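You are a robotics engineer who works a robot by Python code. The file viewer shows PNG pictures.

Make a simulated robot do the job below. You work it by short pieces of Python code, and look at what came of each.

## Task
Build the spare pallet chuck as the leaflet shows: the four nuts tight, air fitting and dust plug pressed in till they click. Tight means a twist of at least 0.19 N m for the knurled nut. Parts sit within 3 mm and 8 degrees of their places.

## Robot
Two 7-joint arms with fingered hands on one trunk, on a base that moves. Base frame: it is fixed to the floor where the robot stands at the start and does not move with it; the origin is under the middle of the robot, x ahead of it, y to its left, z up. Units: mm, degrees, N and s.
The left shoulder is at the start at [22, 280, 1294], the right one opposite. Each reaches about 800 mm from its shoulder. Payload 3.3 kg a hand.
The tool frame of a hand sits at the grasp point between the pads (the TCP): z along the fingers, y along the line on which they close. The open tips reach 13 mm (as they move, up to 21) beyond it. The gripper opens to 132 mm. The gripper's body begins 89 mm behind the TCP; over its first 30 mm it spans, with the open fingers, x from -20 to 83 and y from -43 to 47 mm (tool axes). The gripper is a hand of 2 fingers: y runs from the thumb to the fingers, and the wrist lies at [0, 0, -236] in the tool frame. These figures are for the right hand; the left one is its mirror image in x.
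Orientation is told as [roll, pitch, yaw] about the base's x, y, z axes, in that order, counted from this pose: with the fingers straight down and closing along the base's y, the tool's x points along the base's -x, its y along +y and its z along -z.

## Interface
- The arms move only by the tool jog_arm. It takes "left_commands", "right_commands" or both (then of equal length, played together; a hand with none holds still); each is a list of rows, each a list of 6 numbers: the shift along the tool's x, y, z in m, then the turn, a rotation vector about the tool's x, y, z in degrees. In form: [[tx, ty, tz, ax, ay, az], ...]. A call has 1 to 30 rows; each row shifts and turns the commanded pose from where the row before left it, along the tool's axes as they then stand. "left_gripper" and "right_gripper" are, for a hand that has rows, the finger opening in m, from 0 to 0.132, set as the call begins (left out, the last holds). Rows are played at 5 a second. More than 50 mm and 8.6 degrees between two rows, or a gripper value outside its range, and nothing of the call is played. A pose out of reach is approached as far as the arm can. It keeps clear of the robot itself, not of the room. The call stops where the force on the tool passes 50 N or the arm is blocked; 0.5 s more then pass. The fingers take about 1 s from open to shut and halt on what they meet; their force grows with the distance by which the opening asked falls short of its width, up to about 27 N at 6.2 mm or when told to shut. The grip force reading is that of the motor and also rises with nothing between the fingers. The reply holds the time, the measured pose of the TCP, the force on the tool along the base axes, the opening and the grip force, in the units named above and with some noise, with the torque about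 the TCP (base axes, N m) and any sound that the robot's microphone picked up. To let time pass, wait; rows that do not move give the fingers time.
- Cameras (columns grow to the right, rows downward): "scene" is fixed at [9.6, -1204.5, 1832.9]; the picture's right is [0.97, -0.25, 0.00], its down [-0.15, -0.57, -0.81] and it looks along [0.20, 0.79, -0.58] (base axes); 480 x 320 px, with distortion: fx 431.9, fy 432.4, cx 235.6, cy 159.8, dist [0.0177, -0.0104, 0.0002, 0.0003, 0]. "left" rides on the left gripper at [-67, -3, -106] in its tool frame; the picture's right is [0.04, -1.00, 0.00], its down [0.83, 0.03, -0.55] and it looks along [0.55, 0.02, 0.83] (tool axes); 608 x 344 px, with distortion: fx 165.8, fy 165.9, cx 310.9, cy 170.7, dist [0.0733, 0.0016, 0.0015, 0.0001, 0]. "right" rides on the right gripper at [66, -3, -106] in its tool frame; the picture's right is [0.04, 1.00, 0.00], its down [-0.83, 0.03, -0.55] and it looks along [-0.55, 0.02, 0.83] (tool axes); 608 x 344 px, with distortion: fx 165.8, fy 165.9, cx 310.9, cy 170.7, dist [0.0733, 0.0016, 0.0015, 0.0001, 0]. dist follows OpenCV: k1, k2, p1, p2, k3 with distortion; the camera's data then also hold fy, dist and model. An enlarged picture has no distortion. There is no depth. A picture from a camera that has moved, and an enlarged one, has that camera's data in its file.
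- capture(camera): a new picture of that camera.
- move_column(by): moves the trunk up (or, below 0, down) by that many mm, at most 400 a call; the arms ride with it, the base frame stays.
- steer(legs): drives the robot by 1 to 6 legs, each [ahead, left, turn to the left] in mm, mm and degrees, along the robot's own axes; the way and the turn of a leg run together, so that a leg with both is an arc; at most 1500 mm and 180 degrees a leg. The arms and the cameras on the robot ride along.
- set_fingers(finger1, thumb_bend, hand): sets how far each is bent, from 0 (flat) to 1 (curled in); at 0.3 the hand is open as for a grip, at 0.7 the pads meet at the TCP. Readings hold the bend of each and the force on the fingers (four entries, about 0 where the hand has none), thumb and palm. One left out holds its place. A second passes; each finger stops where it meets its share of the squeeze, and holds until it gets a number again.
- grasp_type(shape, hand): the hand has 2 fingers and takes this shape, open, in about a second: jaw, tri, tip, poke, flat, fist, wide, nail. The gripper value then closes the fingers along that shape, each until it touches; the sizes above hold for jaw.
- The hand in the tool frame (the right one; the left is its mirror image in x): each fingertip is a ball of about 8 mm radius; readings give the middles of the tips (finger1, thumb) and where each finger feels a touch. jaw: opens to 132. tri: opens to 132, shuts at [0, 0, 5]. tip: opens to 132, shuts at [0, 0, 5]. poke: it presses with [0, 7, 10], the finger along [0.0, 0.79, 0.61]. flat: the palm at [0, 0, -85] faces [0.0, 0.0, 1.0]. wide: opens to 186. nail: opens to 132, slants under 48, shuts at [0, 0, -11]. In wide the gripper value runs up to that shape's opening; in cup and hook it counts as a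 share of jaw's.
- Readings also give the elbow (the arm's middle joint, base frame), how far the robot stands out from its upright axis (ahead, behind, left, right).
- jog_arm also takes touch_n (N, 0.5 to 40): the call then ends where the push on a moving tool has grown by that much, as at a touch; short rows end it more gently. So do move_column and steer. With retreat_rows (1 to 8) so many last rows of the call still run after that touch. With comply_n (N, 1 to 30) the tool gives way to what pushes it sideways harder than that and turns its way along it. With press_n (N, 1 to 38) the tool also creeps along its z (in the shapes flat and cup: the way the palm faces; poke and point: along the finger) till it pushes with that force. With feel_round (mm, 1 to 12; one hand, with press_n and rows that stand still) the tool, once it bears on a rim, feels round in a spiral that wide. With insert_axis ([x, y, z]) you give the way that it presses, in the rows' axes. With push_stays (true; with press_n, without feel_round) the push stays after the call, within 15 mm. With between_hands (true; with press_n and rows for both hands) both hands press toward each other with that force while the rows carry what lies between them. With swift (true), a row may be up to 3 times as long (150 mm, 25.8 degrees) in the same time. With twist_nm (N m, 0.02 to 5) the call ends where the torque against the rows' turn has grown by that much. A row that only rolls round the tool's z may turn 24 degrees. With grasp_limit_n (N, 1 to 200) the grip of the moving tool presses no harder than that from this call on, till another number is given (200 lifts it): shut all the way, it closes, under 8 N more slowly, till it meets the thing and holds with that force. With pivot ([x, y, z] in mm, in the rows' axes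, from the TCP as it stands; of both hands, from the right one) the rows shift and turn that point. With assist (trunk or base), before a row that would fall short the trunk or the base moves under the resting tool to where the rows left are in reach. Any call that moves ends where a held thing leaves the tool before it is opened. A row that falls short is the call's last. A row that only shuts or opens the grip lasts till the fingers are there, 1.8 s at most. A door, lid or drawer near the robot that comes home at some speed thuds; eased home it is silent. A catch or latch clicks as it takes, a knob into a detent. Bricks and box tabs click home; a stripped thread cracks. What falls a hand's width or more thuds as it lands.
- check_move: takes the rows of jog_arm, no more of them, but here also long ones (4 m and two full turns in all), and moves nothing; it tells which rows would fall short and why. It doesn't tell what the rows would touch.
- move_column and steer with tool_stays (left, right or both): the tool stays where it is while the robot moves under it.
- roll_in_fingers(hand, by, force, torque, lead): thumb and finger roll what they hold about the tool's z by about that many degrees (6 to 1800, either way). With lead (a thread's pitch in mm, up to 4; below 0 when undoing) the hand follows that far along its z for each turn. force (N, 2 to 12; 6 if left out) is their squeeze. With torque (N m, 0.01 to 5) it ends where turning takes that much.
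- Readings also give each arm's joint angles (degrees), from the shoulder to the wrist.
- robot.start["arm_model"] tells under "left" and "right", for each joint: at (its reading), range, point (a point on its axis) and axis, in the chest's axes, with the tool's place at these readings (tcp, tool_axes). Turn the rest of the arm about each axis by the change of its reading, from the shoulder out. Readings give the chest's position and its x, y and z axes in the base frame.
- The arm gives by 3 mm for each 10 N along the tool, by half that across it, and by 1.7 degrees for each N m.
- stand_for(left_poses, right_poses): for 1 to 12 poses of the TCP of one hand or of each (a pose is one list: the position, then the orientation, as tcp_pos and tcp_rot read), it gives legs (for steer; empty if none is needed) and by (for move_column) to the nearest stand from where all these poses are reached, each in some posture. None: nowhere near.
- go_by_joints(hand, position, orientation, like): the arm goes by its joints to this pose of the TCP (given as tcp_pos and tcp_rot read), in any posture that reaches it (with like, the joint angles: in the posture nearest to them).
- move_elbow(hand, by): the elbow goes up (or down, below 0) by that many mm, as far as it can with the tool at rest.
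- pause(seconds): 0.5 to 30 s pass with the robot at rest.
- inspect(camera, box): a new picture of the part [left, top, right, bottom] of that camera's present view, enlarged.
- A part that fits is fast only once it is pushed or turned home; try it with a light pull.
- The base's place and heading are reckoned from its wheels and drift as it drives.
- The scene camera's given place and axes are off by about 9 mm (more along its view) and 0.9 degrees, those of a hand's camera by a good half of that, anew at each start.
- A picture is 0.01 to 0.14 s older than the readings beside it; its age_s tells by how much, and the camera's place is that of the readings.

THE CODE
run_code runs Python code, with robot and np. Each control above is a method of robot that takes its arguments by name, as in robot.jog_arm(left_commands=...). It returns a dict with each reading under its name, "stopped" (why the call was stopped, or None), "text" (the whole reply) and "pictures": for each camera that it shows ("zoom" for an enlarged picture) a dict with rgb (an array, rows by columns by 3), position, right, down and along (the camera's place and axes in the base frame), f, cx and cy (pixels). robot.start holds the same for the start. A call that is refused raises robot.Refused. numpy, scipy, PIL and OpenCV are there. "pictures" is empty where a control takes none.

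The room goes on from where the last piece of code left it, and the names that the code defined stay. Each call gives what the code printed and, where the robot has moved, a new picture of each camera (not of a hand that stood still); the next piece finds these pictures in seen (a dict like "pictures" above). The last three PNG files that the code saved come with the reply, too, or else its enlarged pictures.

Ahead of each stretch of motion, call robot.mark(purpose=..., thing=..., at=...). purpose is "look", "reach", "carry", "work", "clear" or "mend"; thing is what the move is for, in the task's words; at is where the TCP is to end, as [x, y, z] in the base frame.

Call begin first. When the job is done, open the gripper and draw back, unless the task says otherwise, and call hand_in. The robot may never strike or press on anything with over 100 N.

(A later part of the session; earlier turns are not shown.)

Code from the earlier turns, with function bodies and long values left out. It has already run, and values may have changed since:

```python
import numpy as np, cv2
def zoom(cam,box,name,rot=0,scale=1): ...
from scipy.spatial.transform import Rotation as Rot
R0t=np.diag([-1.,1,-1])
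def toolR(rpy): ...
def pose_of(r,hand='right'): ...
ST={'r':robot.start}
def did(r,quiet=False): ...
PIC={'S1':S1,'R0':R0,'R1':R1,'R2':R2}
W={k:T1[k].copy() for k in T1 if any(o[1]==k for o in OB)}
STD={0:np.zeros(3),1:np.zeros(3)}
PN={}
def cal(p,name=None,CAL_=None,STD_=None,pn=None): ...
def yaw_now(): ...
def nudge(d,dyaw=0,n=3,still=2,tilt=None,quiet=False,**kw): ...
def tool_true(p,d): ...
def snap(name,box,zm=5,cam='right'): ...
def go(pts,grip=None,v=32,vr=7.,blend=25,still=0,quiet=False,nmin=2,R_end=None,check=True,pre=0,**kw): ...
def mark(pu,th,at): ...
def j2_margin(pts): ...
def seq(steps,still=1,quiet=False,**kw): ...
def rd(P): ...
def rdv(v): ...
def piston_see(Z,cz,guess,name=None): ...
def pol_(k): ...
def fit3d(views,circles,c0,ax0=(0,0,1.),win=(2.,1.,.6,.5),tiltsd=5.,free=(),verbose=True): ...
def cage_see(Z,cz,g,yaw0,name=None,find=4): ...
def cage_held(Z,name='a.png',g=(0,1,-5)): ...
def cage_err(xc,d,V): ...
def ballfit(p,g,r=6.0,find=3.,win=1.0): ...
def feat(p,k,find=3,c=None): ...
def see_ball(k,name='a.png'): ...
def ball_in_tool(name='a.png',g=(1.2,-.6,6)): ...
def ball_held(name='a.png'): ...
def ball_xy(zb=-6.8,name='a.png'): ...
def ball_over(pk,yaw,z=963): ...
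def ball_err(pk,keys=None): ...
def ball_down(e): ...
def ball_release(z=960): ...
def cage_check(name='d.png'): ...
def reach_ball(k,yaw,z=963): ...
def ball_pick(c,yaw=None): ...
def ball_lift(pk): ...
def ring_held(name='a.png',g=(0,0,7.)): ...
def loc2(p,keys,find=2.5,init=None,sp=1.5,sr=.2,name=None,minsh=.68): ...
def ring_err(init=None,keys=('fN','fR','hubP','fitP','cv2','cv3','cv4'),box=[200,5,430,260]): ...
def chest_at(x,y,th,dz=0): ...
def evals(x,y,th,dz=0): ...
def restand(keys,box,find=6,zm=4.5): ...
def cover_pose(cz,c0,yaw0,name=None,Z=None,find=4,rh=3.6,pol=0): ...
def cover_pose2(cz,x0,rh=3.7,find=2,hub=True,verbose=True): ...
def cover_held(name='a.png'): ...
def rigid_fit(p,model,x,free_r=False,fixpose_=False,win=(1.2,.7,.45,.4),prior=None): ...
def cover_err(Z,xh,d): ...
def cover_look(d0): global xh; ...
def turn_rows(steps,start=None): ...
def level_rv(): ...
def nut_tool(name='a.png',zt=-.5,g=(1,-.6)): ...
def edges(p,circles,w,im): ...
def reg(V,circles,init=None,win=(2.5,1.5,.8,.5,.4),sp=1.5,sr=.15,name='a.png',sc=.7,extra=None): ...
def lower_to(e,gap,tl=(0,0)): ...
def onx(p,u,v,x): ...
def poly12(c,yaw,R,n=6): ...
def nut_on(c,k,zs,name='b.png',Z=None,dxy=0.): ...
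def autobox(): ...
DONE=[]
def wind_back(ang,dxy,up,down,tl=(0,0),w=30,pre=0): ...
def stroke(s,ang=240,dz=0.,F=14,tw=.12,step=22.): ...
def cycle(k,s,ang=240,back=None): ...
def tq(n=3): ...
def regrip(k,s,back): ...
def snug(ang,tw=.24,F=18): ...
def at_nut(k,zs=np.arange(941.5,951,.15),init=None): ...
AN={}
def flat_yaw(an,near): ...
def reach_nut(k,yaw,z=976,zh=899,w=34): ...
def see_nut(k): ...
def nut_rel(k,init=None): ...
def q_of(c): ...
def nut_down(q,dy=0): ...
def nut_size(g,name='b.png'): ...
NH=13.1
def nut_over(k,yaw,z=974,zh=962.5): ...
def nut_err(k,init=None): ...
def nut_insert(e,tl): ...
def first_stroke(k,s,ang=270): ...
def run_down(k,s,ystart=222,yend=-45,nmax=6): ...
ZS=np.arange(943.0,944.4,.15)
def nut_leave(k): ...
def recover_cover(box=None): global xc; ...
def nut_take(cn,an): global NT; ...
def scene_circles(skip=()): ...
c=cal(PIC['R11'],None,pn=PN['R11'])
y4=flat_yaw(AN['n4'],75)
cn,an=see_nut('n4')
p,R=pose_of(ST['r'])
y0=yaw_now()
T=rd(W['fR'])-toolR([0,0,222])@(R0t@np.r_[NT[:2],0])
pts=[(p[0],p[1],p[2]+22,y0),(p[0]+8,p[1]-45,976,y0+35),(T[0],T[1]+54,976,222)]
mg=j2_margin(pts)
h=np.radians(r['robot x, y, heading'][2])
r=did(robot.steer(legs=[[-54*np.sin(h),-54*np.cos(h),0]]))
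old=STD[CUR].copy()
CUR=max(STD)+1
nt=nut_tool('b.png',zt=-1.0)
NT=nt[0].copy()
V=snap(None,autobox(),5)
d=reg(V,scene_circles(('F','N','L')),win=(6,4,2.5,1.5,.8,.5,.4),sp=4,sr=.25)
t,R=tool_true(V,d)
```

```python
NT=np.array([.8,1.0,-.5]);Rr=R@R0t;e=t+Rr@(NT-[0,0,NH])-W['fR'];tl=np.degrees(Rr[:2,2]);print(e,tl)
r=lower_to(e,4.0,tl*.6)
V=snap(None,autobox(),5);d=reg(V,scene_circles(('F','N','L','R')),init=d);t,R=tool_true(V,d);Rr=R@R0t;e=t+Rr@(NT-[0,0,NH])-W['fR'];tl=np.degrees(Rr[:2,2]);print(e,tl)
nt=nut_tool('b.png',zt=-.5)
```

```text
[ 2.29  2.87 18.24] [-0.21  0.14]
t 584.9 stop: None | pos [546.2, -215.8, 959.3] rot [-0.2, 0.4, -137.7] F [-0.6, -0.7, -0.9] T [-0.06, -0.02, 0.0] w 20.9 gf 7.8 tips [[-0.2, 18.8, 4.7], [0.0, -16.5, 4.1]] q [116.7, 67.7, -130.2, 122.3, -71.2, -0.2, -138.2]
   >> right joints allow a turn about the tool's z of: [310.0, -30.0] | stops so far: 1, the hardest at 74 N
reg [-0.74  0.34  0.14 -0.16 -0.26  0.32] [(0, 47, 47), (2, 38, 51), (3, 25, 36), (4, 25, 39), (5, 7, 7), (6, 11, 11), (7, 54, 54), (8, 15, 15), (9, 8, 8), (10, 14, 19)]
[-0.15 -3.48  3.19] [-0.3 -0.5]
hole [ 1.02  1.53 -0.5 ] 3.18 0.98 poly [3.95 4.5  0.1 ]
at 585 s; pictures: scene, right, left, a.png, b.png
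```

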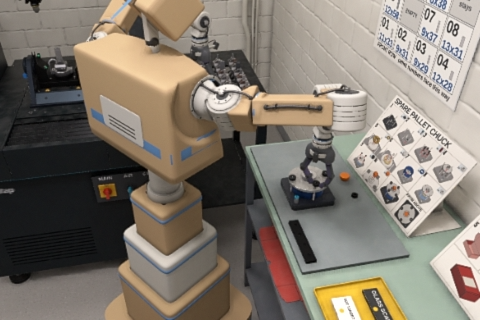

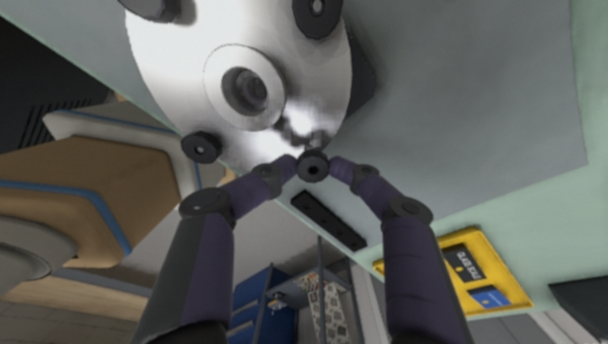

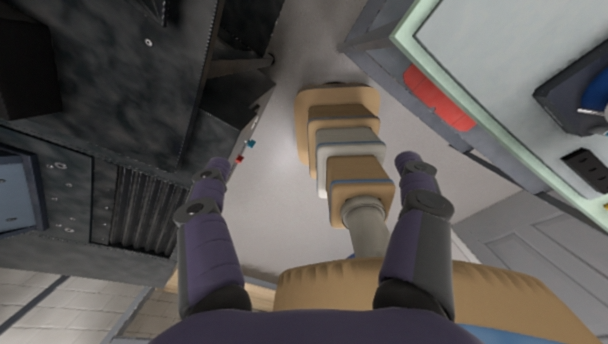

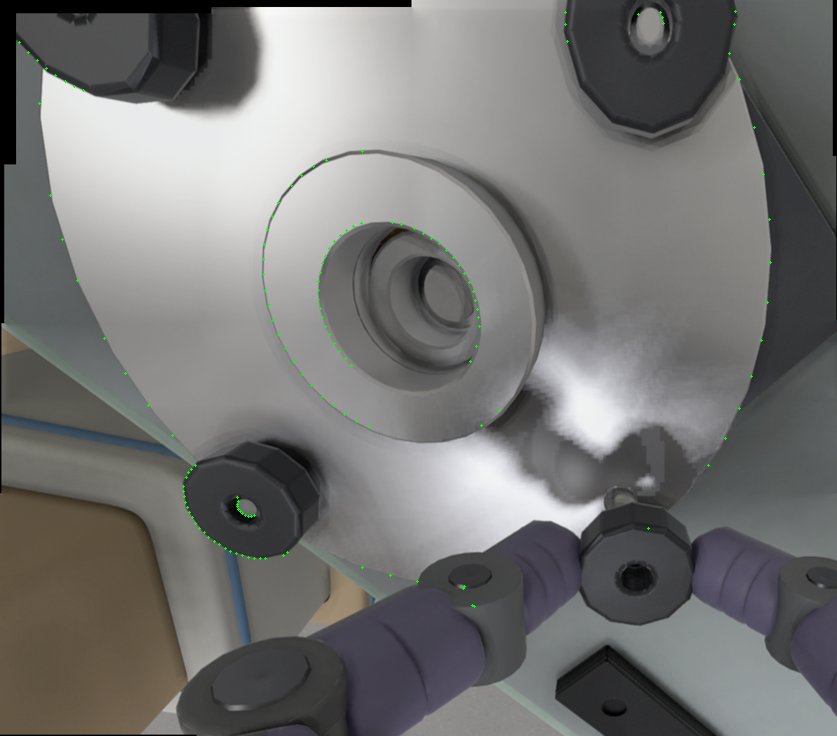

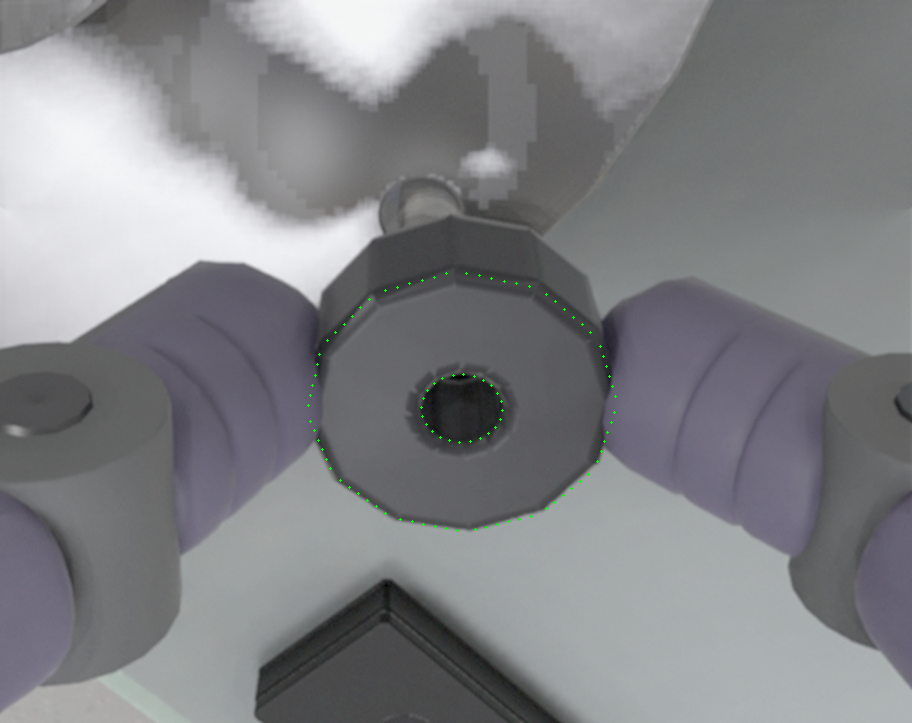

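```python
NT=nt[0].copy();e=t+Rr@(NT-[0,0,NH])-W['fR'];print(e,ST['r']['robot x, y, heading'])
r=nudge(rdv([-e[0],-e[1],0]),n=3,still=2);print(r['robot x, y, heading'])
nt=nut_tool('b.png',zt=-.5);NT=nt[0].copy()
V=snap(None,autobox(),5);d=reg(V,scene_circles(('F','N','L','R')),init=d);t,R=tool_true(V,d);Rr=R@R0t;e=t+Rr@(NT-[0,0,NH])-W['fR'];tl=np.degrees(Rr[:2,2]);print(e,tl,t-V['tcp'][0])
```

```text
[ 0.05 -4.01  3.18] [79.2, -28.3, 32.8]
t 586.0 stop: None | pos [544.1, -211.8, 959.3] rot [-0.2, 0.4, -137.7] F [-0.2, 0.1, -1.1] T [-0.01, 0.0, 0.02] w 20.9 gf 8.6 tips [[-0.2, 18.8, 4.7], [0.0, -16.5, 4.1]] q [116.2, 66.9, -130.0, 122.2, -70.8, -0.3, -137.5]
   >> right joints allow a turn about the tool's z of: [310.0, -30.0] | stops so far: 1, the hardest at 74 N
[79.2, -28.3, 32.8]
hole [ 1.01  1.53 -0.5 ] 3.17 0.97 poly [3.76 4.5  0.1 ]
reg [ 0.61 -0.94 -0.06 -0.1  -0.32  0.25] [(0, 37, 37), (2, 43, 54), (3, 27, 37), (4, 25, 35), (5, 1, 1), (6, 17, 17), (7, 51, 51), (8, 14, 14), (9, 16, 16), (10, 12, 19), (11, 6, 7)]
[-0.25 -0.33  2.71] [-0.32 -0.4 ] [ 2.2   1.32 -0.58]
at 586 s; pictures: scene, right, b.png, a.png
```

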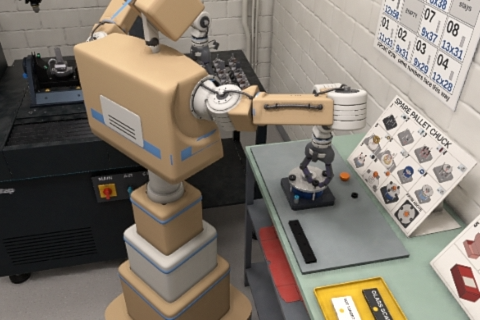

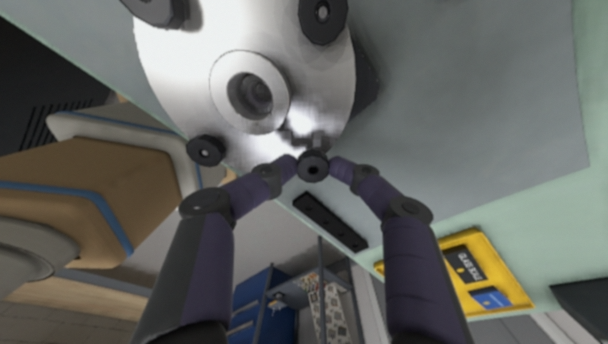

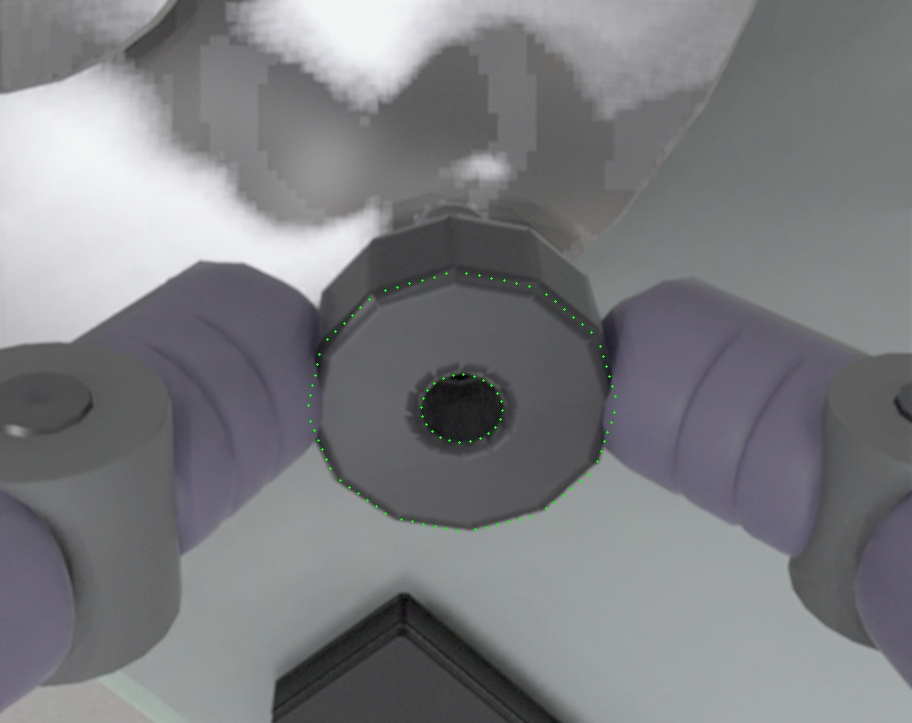

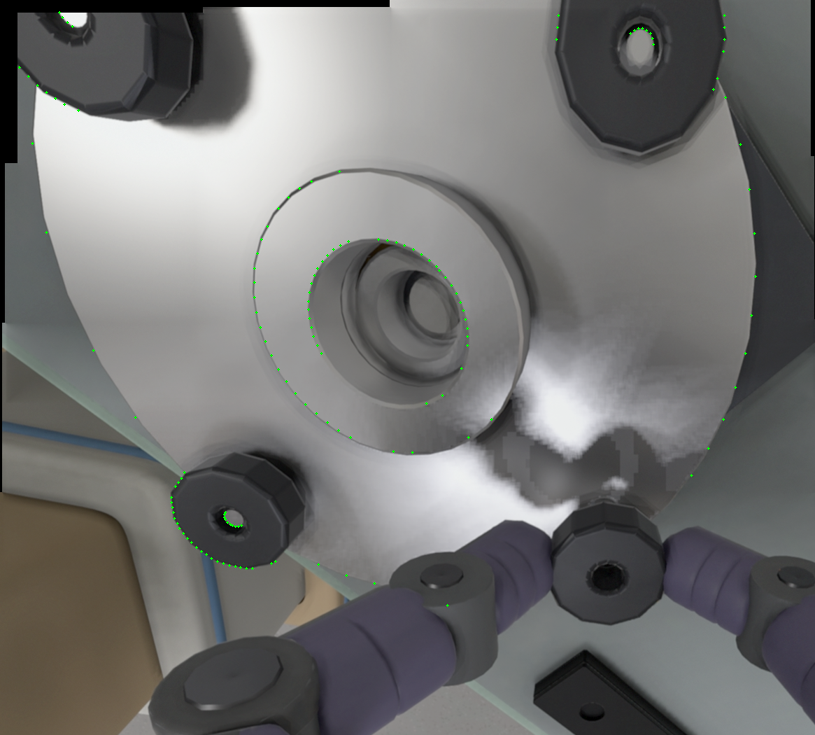

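```python
r=nut_insert(e,tl*.7)
s=at_nut('fR')
assert r['stopped'] and 947.0<s['zn']<949.0 and s['z']<950.5
r=first_stroke('fR',s)
s=at_nut('fR')
```

```text
t 589.5 stop: stopped in row 15 (right hand): the force on the tool changed by as much as was asked; the commanded pose now lies on the row's line, as far along as the tool got | pos [546.1, -212.0, 949.4] rot [-0.2, 0.4, -137.7] F [-2.0, -0.2, 0.3] T [0.0, -0.02, -0.02] w 20.4 gf 7.4 tips [[-0.2, 18.8, 4.7], [0.0, -16.5, 4.1]] q [110.6, 67.2, -126.1, 120.7, -70.7, -2.3, -138.7]
   >> right joints allow a turn about the tool's z of: [310.0, -30.0] | stops so far: 1, the hardest at 74 N | stopped in row 15 (right hand): the force on the tool changed by as much as was asked; the commanded pose now lies on the row's line, as far along as the tool got
sank 9.9 [6.3, 0.0, 0.1, 0.0, 7.2, 0.1] [[-1.4, 12.4, 5.1], [0.5, -10.8, 3.3]]
reg [-0.42 -0.69  0.71 -0.14 -0.2   0.36] [(0, 40, 40), (2, 47, 64), (3, 24, 38), (4, 32, 48), (5, 4, 4), (6, 13, 13), (7, 50, 50), (8, 11, 11), (9, 17, 17), (10, 9, 17)]
stud tip seen [-0.63  0.1 ] 0.61
nut on _ outline z 947.65 corner yaw 22.5 score 5.74
axis - stud [-0.37  1.  ] TCP z 948.26 yaw -137.1 off flats 5.4 tilt [-0.24 -0.53]
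pivot [-0.1   1.41  0.  ]
t 593.0 stop: None | pos [545.0, -213.3, 949.0] rot [0.1, 0.1, -47.8] F [-2.6, 0.1, 2.5] T [0.04, 0.03, 0.03] w 19.5 gf 9.3 tips [[-0.2, 18.8, 4.7], [0.0, -16.5, 4.1]] q [92.5, 70.3, -102.4, 119.8, -80.4, -4.7, 129.7]
   >> right joints allow a turn about the tool's z of: [40.0, -300.0] | stops so far: 1, the hardest at 74 N
turned 270.1 [8.3, 0.0, 0.0, 0.0, 9.8, 0.0] [[-0.1, 12.9, 4.9], [1.3, -11.2, 3.7]]
reg [-0.06 -0.22  1.1  -0.05 -0.09  0.69] [(0, 36, 36), (2, 66, 66), (3, 5, 24), (4, 66, 66), (5, 23, 23), (6, 50, 50), (7, 4, 4), (8, 7, 7), (9, 4, 10), (10, 0, 2), (11, 0, 2)]
stud tip seen [ 0.58 -0.06] 0.83
nut on _ outline z 947.35 corner yaw 18.75 score 5.9
axis - stud [-0.97 -1.11] TCP z 947.91 yaw -47.0 off flats 9.2 tilt [0.25 0.04]
at 593 s; pictures: scene, right, a.png, b.png
```

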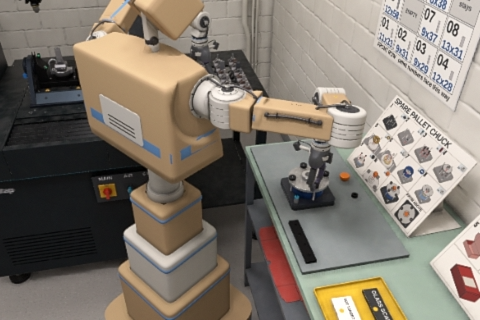

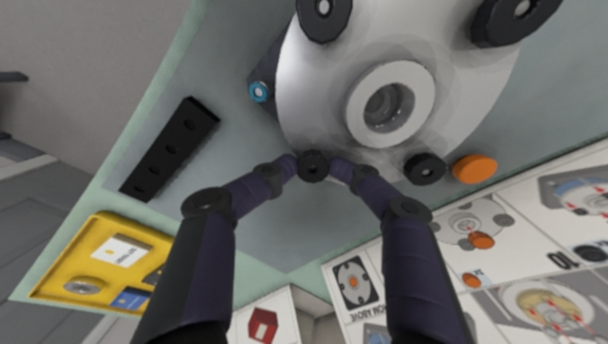

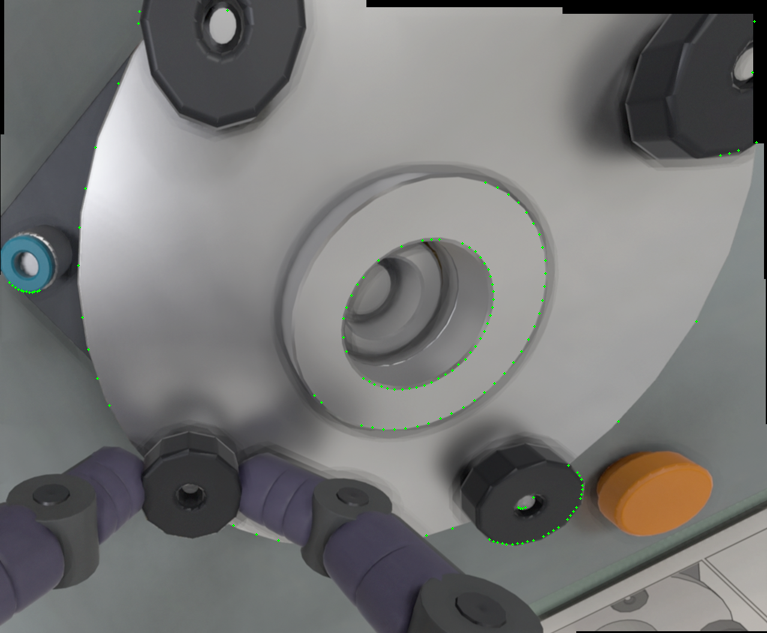

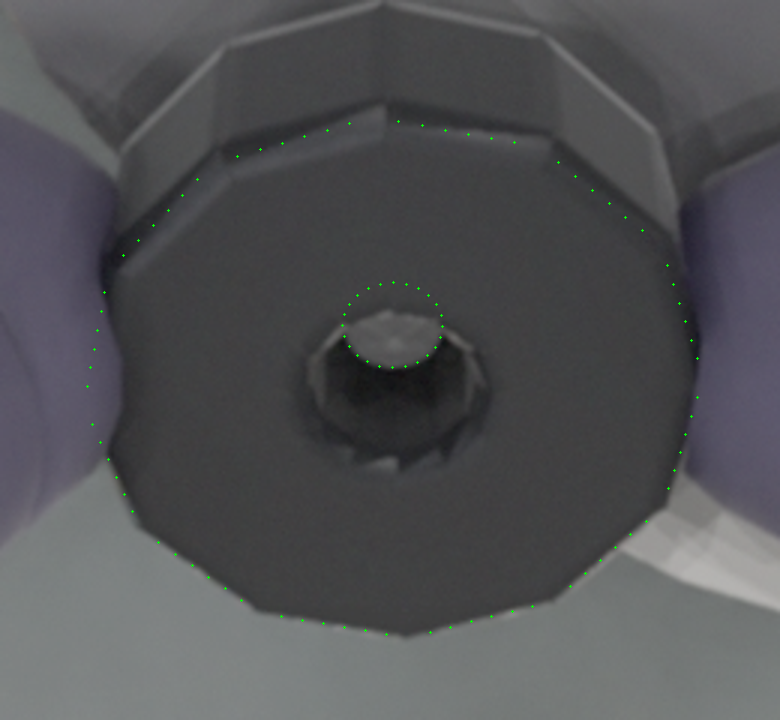

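```python
import io,contextlib
buf=io.StringIO()
try:
    with contextlib.redirect_stdout(buf): r,s=run_down('fR',s,ystart=218)
finally:
    print('\n'.join(l[:260] for l in buf.getvalue().splitlines() if not l.startswith(('reg','   >>'))))
```

```text
t 597.5 stop: None | pos [545.6, -211.0, 949.3] rot [-0.1, 0.4, -146.9] F [0.2, -0.1, -0.5] T [0.0, -0.01, 0.0] w 30.3 gf 0.1 tips [[0.7, 22.7, 5.5], [0.6, -22.9, 4.4]] q [108.0, 68.1, -122.2, 121.1, -72.7, -3.0, -129.4]
[0.0, 0.0, 0.0, 0.0, 0.0, 0.0]
stud tip seen [-0.16  0.28] 0.81
nut on _ outline z 947.2 corner yaw 17.25 score 7.48
axis - stud [-0.92  0.19] TCP z 947.97 yaw -146.4 off flats 1.3 tilt [-0.33 -0.44]
== stroke 0 ang 259 left about 1296 slow False
t 601.1 stop: None | pos [545.9, -211.3, 949.2] rot [0.2, -0.1, -45.3] F [-1.3, 1.3, 0.8] T [-0.01, 0.01, 0.05] w 18.5 gf 12.8 tips [[-0.6, 16.7, 5.3], [0.4, -17.1, 4.7]] q [97.9, 69.6, -109.5, 120.1, -77.7, -4.3, 128.0]
turned 258.4 [10.3, 0.1, 0.0, 0.0, 11.7, 0.0] [[1.6, 11.7, 4.9], [-0.8, -12.2, 4.2]]
stud tip seen [ 0.59 -0.09] 0.96
nut on _ outline z 946.6 corner yaw 16.5 score 5.67
axis - stud [-0.15 -0.22] TCP z 948.5 yaw -44.6 off flats 13.9 tilt [0.01 0.02]
t 605.5 stop: None | pos [546.5, -213.1, 950.0] rot [0.0, 0.2, -149.0] F [-0.3, -0.7, -0.4] T [0.02, -0.01, 0.0] w 29.3 gf 0.1 tips [[0.5, 23.3, 5.7], [0.2, -23.0, 4.4]] q [106.8, 68.3, -120.9, 120.5, -73.1, -3.0, -127.9]
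[0.1, 0.0, 0.1, 0.0, 0.0, 0.0]
stud tip seen [-0.56 -0.11] 1.0
nut on _ outline z 946.75 corner yaw 13.5 score 7.2
axis - stud [0.61 0.24] TCP z 949.33 yaw -148.5 off flats 3.0 tilt [-0.15  0.01]
== stroke 1 ang 257 left about 1134 slow False
t 609.1 stop: None | pos [546.7, -214.2, 947.1] rot [0.4, 0.0, -45.9] F [-1.6, 1.0, 0.2] T [0.02, 0.0, 0.01] w 18.3 gf 12.7 tips [[-0.3, 16.6, 5.3], [-0.6, -16.4, 4.1]] q [97.7, 69.8, -109.3, 120.0, -77.5, -4.4, 128.3]
turned 256.9 [11.9, 0.0, 0.1, 0.1, 11.8, 0.0] [[0.6, 12.7, 5.3], [0.7, -11.9, 4.2]]
stud tip seen [0.59 0.02] 1.0
nut on _ outline z 945.85 corner yaw 28.5 score 6.1
axis - stud [ 0.34 -0.65] TCP z 946.56 yaw -45.2 off flats 1.3 tilt [-0.05 -0.21]
t 613.8 stop: None | pos [547.4, -212.4, 949.1] rot [-0.1, 0.0, -137.4] F [0.3, 0.0, -0.6] T [0.02, 0.03, -0.05] w 29.0 gf 0.1 tips [[0.2, 21.8, 4.4], [0.7, -22.6, 5.1]] q [109.5, 67.7, -124.1, 120.7, -72.1, -2.3, -139.2]
[0.1, 0.0, 0.0, 0.1, 0.0, 0.0]
stud tip seen [-0.13  0.05] 0.86
nut on _ outline z 945.85 corner yaw 27.75 score 6.65
axis - stud [-0.29 -0.06] TCP z 947.89 yaw -136.7 off flats 0.6 tilt [-0.06  0.  ]
== stroke 2 ang 268 left about 810 slow False
t 617.8 stop: None | pos [546.5, -213.0, 947.6] rot [0.1, 0.2, -45.7] F [-1.7, 0.5, -0.3] T [0.02, 0.02, 0.03] w 18.5 gf 12.7 tips [[0.2, 16.6, 4.6], [0.6, -16.8, 4.0]] q [98.3, 69.5, -110.5, 119.6, -77.0, -4.1, 127.8]
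turned 268.3 [11.0, 0.1, 0.1, 0.1, 12.6, 0.1] [[-1.3, 12.6, 5.4], [1.3, -12.3, 3.9]]
stud tip seen [0.64 0.04] 1.0
nut on _ outline z 945.1 corner yaw 0.0 score 6.16
axis - stud [ 0.11 -0.56] TCP z 946.82 yaw -44.9 off flats 0.1 tilt [0.39 0.12]
t 622.3 stop: None | pos [546.3, -212.8, 947.9] rot [-0.1, 0.3, -135.4] F [0.4, 0.5, 0.4] T [0.0, 0.02, 0.04] w 28.6 gf 0.0 tips [[-0.1, 22.7, 5.2], [0.4, -23.1, 4.3]] q [107.9, 68.2, -121.8, 120.6, -73.0, -2.5, -141.4]
[0.1, 0.0, 0.0, 0.0, 0.0, 0.0]
stud tip seen [-0.35  0.05] 1.0
nut on _ outline z 945.1 corner yaw 29.25 score 6.46
axis - stud [0.05 0.49] TCP z 947.54 yaw -134.9 off flats 0.9 tilt [-0.29 -0.36]
== stroke 3 ang 270 left about 540 slow False
t 626.0 stop: None | pos [546.2, -213.7, 947.0] rot [0.2, 0.0, -46.2] F [-0.9, -1.3, -0.2] T [-0.02, -0.01, 0.02] w 19.5 gf 12.8 tips [[0.0, 17.4, 5.9], [0.3, -17.0, 3.5]] q [98.3, 69.4, -111.0, 120.0, -76.6, -4.7, 128.5]
turned 270.8 [11.5, 0.0, 0.0, 0.0, 12.1, 0.0] [[0.4, 11.7, 5.1], [0.9, -11.2, 3.7]]
stud tip seen [0.7  0.04] 1.0
nut on _ outline z 944.35 corner yaw 27.75 score 6.31
axis - stud [-0.22 -0.62] TCP z 945.34 yaw -45.5 off flats 1.8 tilt [0.16 0.13]
t 630.5 stop: None | pos [546.3, -212.2, 947.8] rot [-0.1, 0.5, -137.6] F [-0.3, -0.4, -0.6] T [0.0, -0.02, -0.01] w 29.5 gf 0.1 tips [[0.0, 23.4, 5.2], [0.3, -23.3, 5.1]] q [106.6, 68.3, -121.3, 120.3, -72.6, -3.3, -139.5]
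[0.0, 0.1, 0.1, 0.1, 0.0, 0.0]
stud tip seen [-0.3   0.01] 0.93
nut on _ outline z 944.35 corner yaw 27.75 score 6.36
axis - stud [0.57 0.24] TCP z 946.51 yaw -137.0 off flats 0.2 tilt [-0.42 -0.34]
== stroke 4 ang 268 left about 270 slow True
t 636.7 stop: stopped in row 25 (right hand): the torque grew by the amount asked; the commanded pose is now the measured one | pos [546.4, -212.8, 947.2] rot [0.6, 0.1, -36.9] F [0.4, -1.1, 0.7] T [0.04, 0.0, 0.14] w 19.3 gf 15.2 tips [[-0.8, 17.5, 4.8], [0.9
turned 259.3 [13.9, 0.0, 0.0, 0.0, 14.6, 0.0] [[-0.2, 11.9, 5.1], [0.8, -11.5, 3.8]]
stud tip seen [0.98 0.08] 1.0
nut on _ outline z 943.6 corner yaw 13.5 score 5.8
axis - stud [-0.43 -0.01] TCP z 945.69 yaw -36.3 off flats -4.8 tilt [ 0.14 -0.16]
at 637 s; pictures: scene, right, a.png, b.png
```

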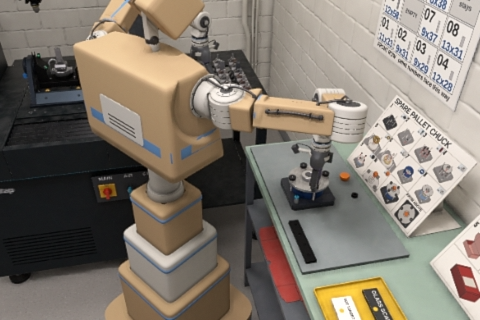

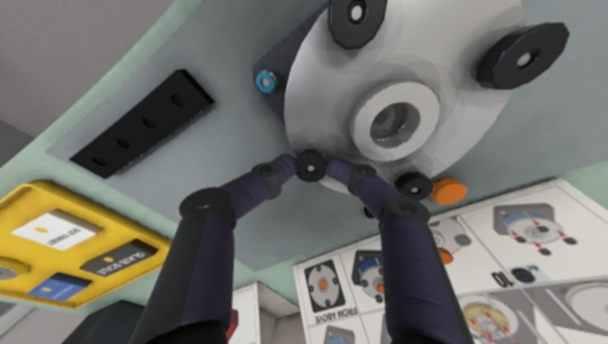

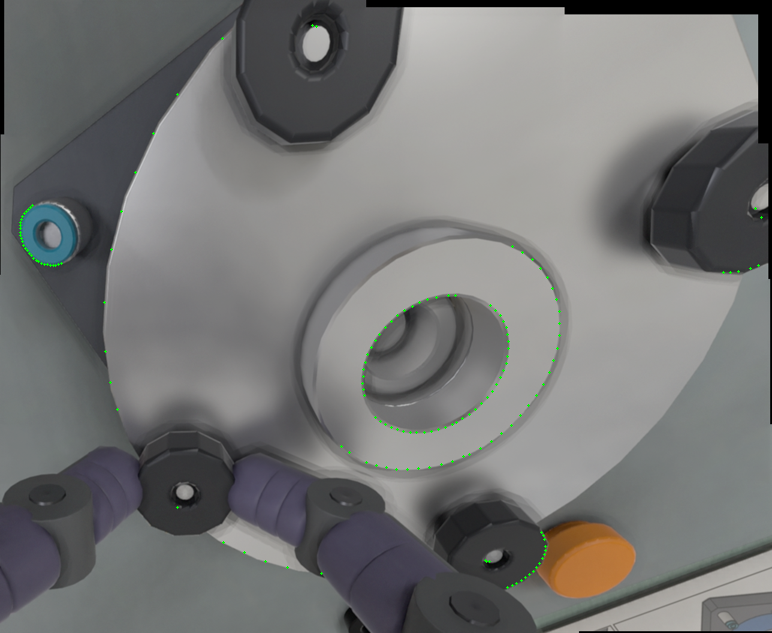

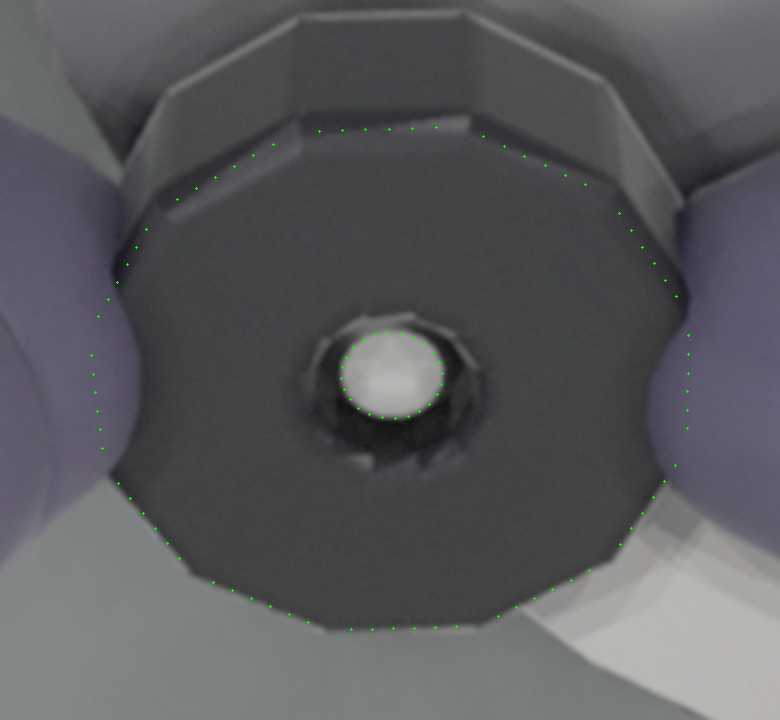

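```python
r=snug(9,tw=.24,F=21);T=tq(2);s=at_nut('fR',zs=ZS)
```

```text
t 639.0 stop: None | pos [544.8, -211.5, 947.4] rot [0.6, 0.1, -46.0] F [-4.2, 2.7, -0.1] T [0.04, 0.04, 0.11] w 19.0 gf 20.8 tips [[-0.8, 17.5, 4.8], [0.9, -16.5, 4.0]] q [98.5, 69.6, -111.2, 120.3, -76.2, -4.8, 128.7]
   >> right joints allow a turn about the tool's z of: [40.0, -300.0] | stops so far: 1, the hardest at 74 N
turned 9.1 [19.5, 0.1, 0.0, 0.0, 18.6, 0.0] [[-2.5, 12.2, 4.9], [-1.8, -11.3, 4.0]]
torque z [0.1  0.13] mean [0.02 0.02 0.12] force [-4.08  3.3  -0.14]
reg [-0.05 -1.43  1.35 -0.09  0.04  0.38] [(0, 38, 38), (2, 67, 71), (3, 4, 41), (4, 66, 66), (6, 48, 51), (8, 3, 5), (9, 1, 4), (10, 3, 4), (11, 1, 1)]
stud tip seen [0.47 0.19] 1.0
nut on _ outline z 943.6 corner yaw 11.25 score 6.11
axis - stud [-1.77  0.96] TCP z 945.39 yaw -45.8 off flats -12.0 tilt [-0.06 -0.31]
at 640 s; pictures: scene, right, a.png, b.png
```

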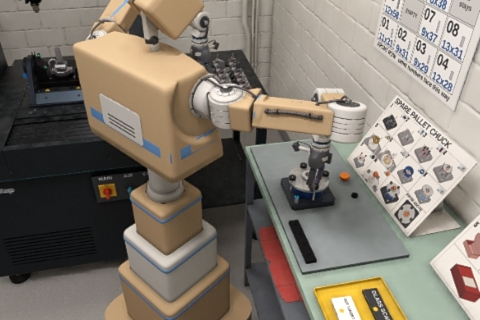

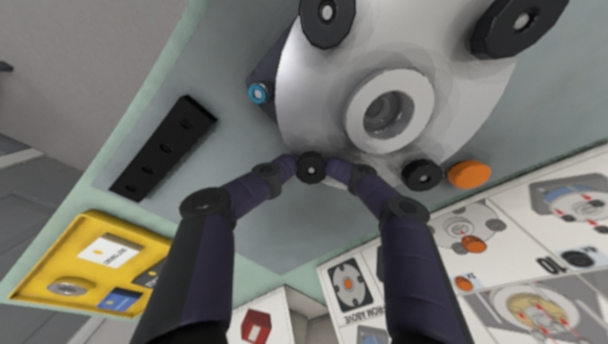

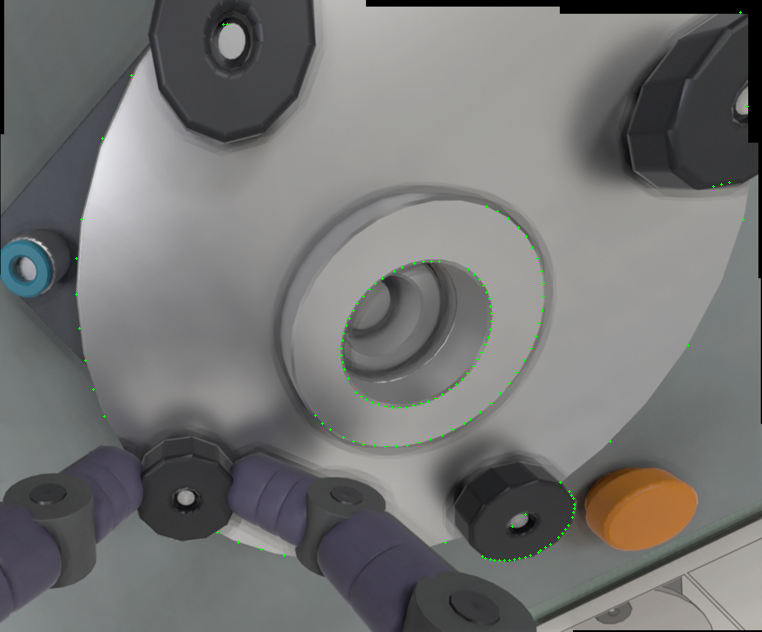

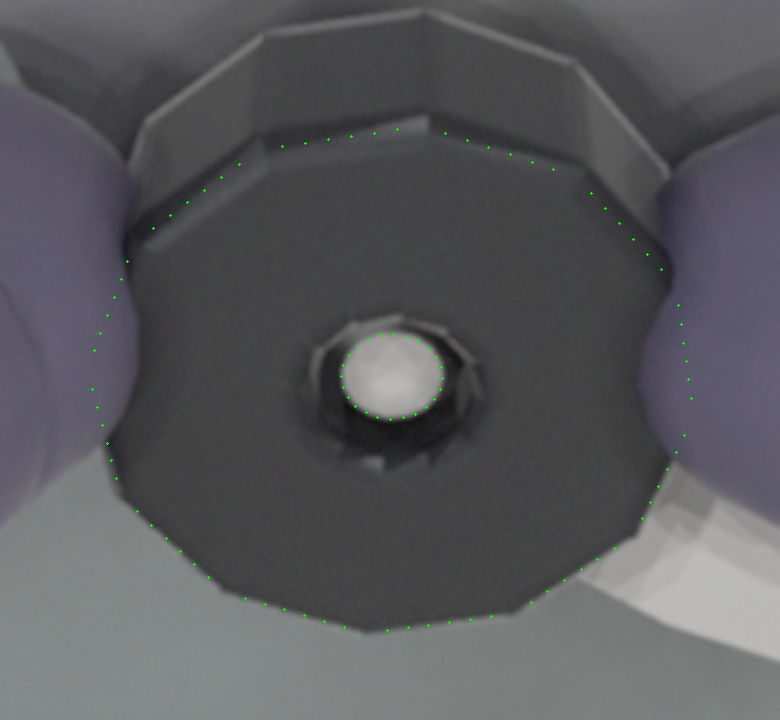

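```python
p,_=pose_of(ST['r']);mark('mend','knurled nut',p)
r=did(robot.jog_arm(right_commands=[[0]*6,[0,0,0,0,0,-5],[0,0,0,0,0,-7],[0]*6],right_gripper=.027));print(r['right_finger forces'],r.get('right_touch'))
s=at_nut('fR',zs=ZS);nt=nut_tool('c.png',zt=943.6-s['z'])
```

```text
t 642.2 stop: None | pos [545.9, -212.8, 946.6] rot [0.6, 0.0, -34.4] F [-0.4, -0.3, 0.1] T [-0.01, 0.04, 0.01] w 26.6 gf 0.2 tips [[0.4, 21.2, 4.6], [-0.1, -21.7, 4.9]] q [98.3, 69.8, -110.8, 120.0, -76.4, -4.7, 116.4]
   >> right joints allow a turn about the tool's z of: [50.0, -290.0] | stops so far: 1, the hardest at 74 N
[0.0, 0.1, 0.0, 0.1, 0.1, 0.0] None
reg [-0.29 -0.51  0.48  0.01 -0.21  0.68] [(0, 38, 38), (2, 66, 67), (3, 12, 17), (4, 62, 62), (5, 58, 58), (6, 5, 5), (7, 8, 8), (8, 8, 8), (9, 0, 2), (10, 3, 5), (11, 2, 2)]
stud tip seen [ 0.68 -0.05] 1.0
nut on _ outline z 943.9 corner yaw 12.0 score 6.21
axis - stud [-0.31 -0.09] TCP z 945.92 yaw -33.6 off flats -0.6 tilt [-0.23 -0.32]
hole [ 1.43 -0.04 -2.32] 3.25 0.77 poly [ 4.55 16.5   0.3 ]
at 642 s; pictures: scene, right, a.png, b.png, c.png
```

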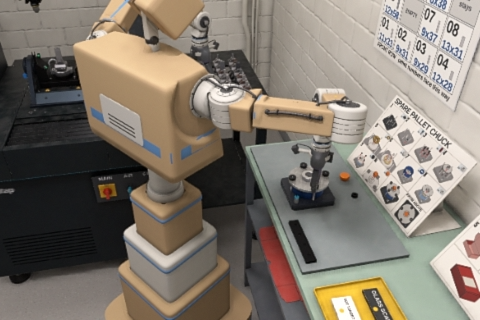

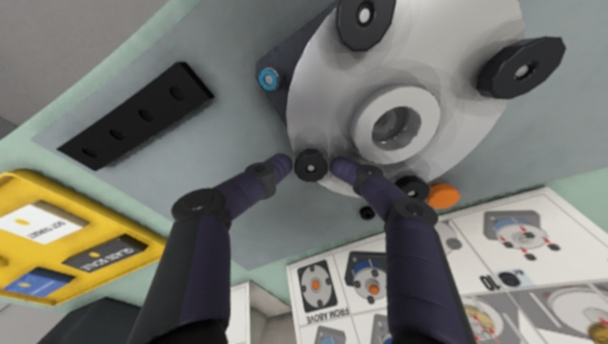

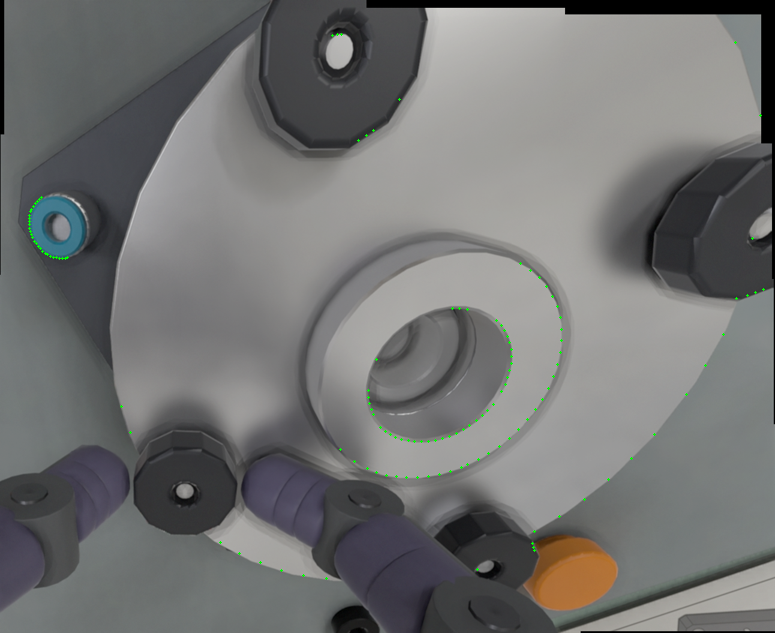

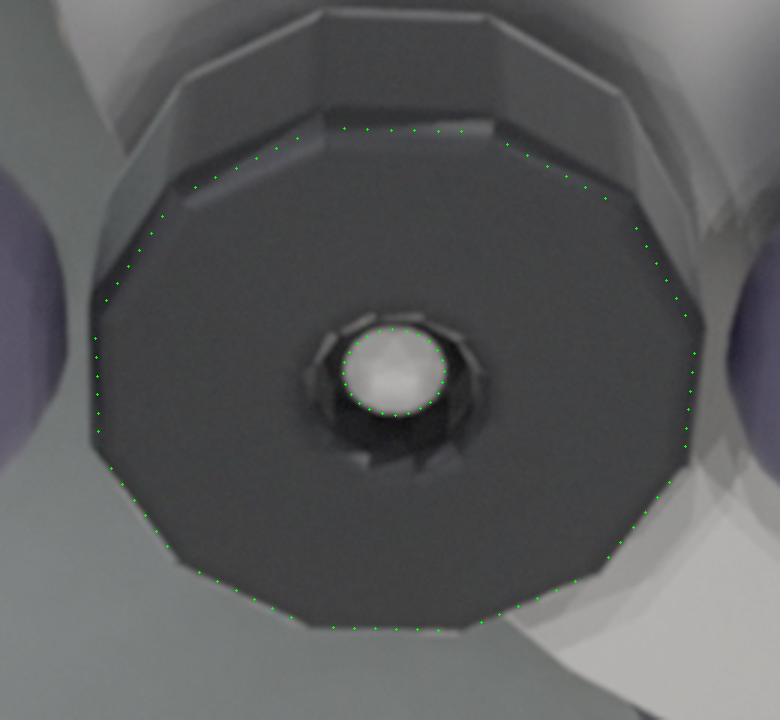

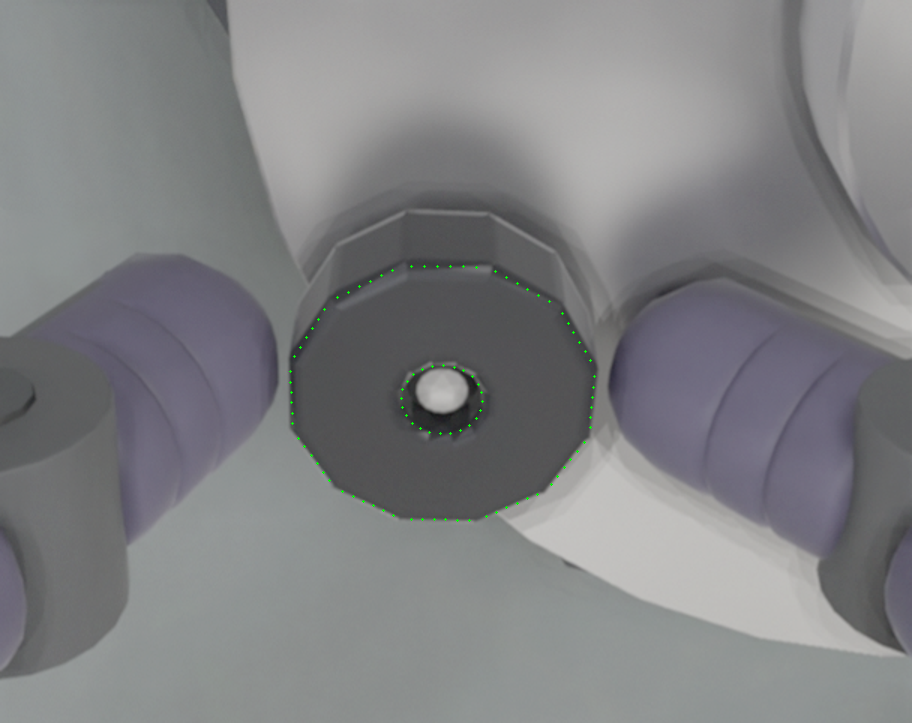

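```python
mark('work','knurled nut',p)
r=did(robot.jog_arm(right_commands=[[-.0008,.0001,0,0,0,0]]))
r=did(robot.jog_arm(right_commands=[[0]*6]*4+[[0,0,0,0,0,2.]]*7+[[0]*6],right_gripper=0.,grasp_limit_n=19,twist_nm=.33));print(r['right_finger forces'],r.get('right_touch'))
T=tq(2);s=at_nut('fR',zs=ZS)
```

```text
t 642.5 stop: None | pos [545.9, -212.7, 946.7] rot [0.5, 0.0, -34.4] F [-0.1, -0.3, -0.1] T [-0.01, 0.0, 0.0] w 26.6 gf 0.2 tips [[0.4, 21.2, 4.6], [-0.1, -21.7, 4.9]] q [98.3, 69.7, -110.8, 120.0, -76.4, -4.7, 116.5]
   >> right joints allow a turn about the tool's z of: [50.0, -290.0] | stops so far: 1, the hardest at 74 N
t 646.8 stop: stopped in row 12 (right hand): the torque grew by the amount asked; the commanded pose is now the measured one | pos [545.9, -212.9, 946.3] rot [0.1, 0.1, -45.8] F [0.6, -0.2, -0.2] T [0.0, 0.0, 0.28] w 18.1 gf 18.8 tips [[0.6, 16.8, 4.6], [0.4, -17.6, 5.0]] q [97.3, 69.5, -109.7, 119.8, -77.1, -4.6, 128.1]
   >> right joints allow a turn about the tool's z of: [40.0, -300.0] | stops so far: 1, the hardest at 74 N | stopped in row 12 (right hand): the torque grew by the amount asked; the commanded pose is now the measured one
[19.9, 0.0, 0.0, 0.1, 20.4, 0.1] [[-0.7, 11.8, 4.8], [0.8, -11.8, 5.2]]
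torque z [0.29 0.3 ] mean [-0.02  0.01  0.29] force [ 0.44 -0.92  0.13]
reg [ 0.39 -0.64  0.62 -0.1  -0.01  0.19] [(0, 38, 38), (2, 66, 71), (3, 4, 32), (4, 66, 66), (5, 3, 4), (6, 51, 51), (8, 4, 4), (9, 1, 3), (10, 1, 4), (11, 1, 1)]
stud tip seen [0.39 0.17] 1.0
nut on _ outline z 943.6 corner yaw 6.75 score 5.83
axis - stud [-0.25 -0.19] TCP z 945.32 yaw -45.5 off flats -7.2 tilt [ 0.13 -0.14]
at 648 s; pictures: scene, right, a.png, b.png
```

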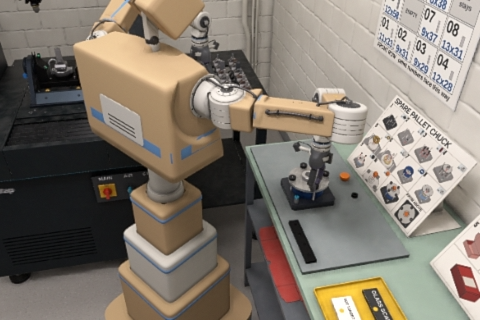

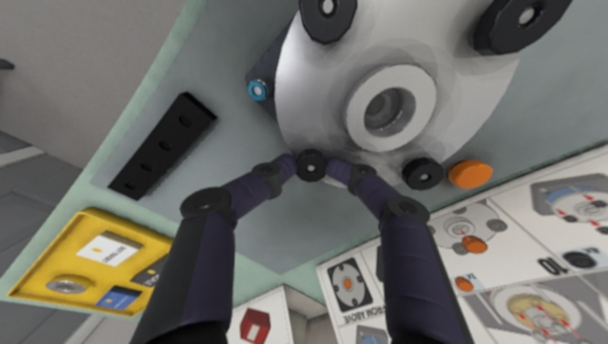

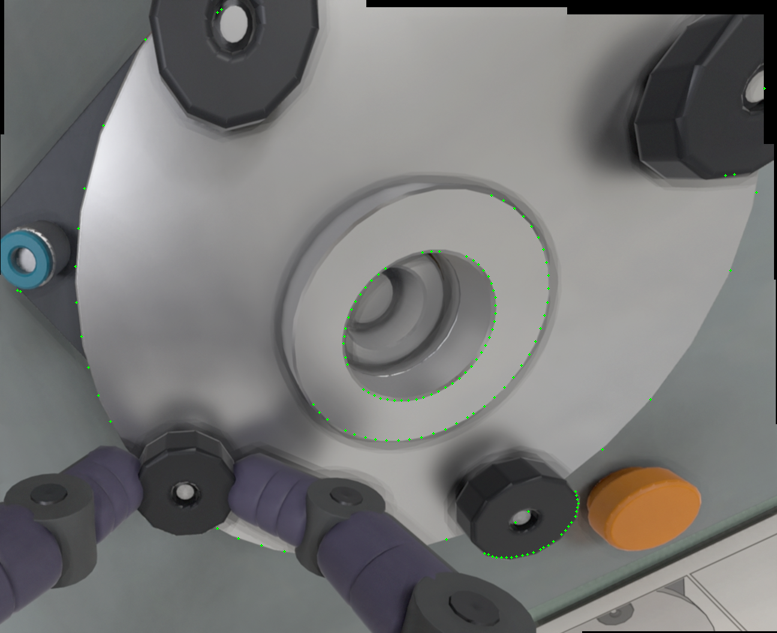

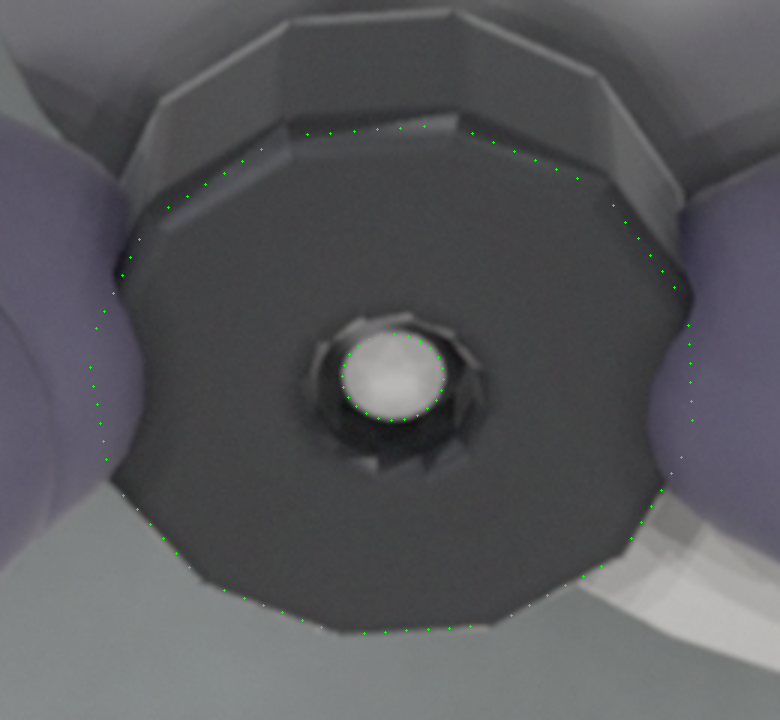

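```python
c=cal(s['V'],None,pn=s['d']);zF,anF=nut_on(c,'fF',np.arange(942.5,945,.15),name=None)
DONE.append('R');p,_=pose_of(ST['r']);y0=yaw_now();yF=flat_yaw(anF,3)
off=np.r_[s['e'],0]-(p-rd(np.r_[W['fR'][:2],p[2]-1]))*[1,1,0];print('true-read here',off)
T=rd(W['fF'])-toolR([0,0,yF])@(R0t@np.array([.7,-.3,0]))-np.array([.6,0,0])
mark('clear','knurled nut',[p[0],p[1],968])
r=seq([(0,0,0),(0,0,3),(0,0,7),(0,0,8)],still=0,right_gripper=.029,quiet=True)
mark('reach','knurled nut',[T[0],T[1],946.8]);p,_=pose_of(ST['r'])
pts=[(p[0]+4,p[1]+4,969,y0+5),(T[0],T[1],969,yF),(T[0],T[1],957,yF)];print(j2_margin(pts))
r=go(pts,blend=[5,8],v=20,vr=8,still=1)
DONE.remove('F');s=at_nut('fF',zs=np.arange(942.5,945,.15))
```

```text
nut on fF outline z 944.0 corner yaw 20.25 score 4.79
true-read here [ 0.26 -0.68  0.  ]
[27, 41, 42]
t 652.1 stop: None | pos [604.5, -157.9, 956.0] rot [-0.2, 0.0, 5.1] F [-0.5, -0.5, 0.3] T [0.0, -0.03, 0.0] w 27.8 gf 0.0 tips [[-0.2, 22.4, 5.7], [-0.7, -22.8, 4.7]] q [105.1, 53.5, -120.9, 100.9, -69.9, 4.9, 73.8]
   >> right joints allow a turn about the tool's z of: [100.0, -250.0] | stops so far: 1, the hardest at 74 N
reg [ 0.62 -0.27  1.03 -0.1  -0.    0.46] [(0, 28, 28), (2, 80, 105), (4, 67, 68), (7, 44, 44), (8, 31, 31), (10, 4, 8), (11, 8, 14)]
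stud tip seen [0.48 0.21] 1.0
nut on _ outline z 943.7 corner yaw 21.75 score 6.26
axis - stud [-2.05  0.77] TCP z 954.88 yaw 5.6 off flats -1.1 tilt [0.05 0.46]
at 652 s; pictures: scene, right, a.png, b.png
```

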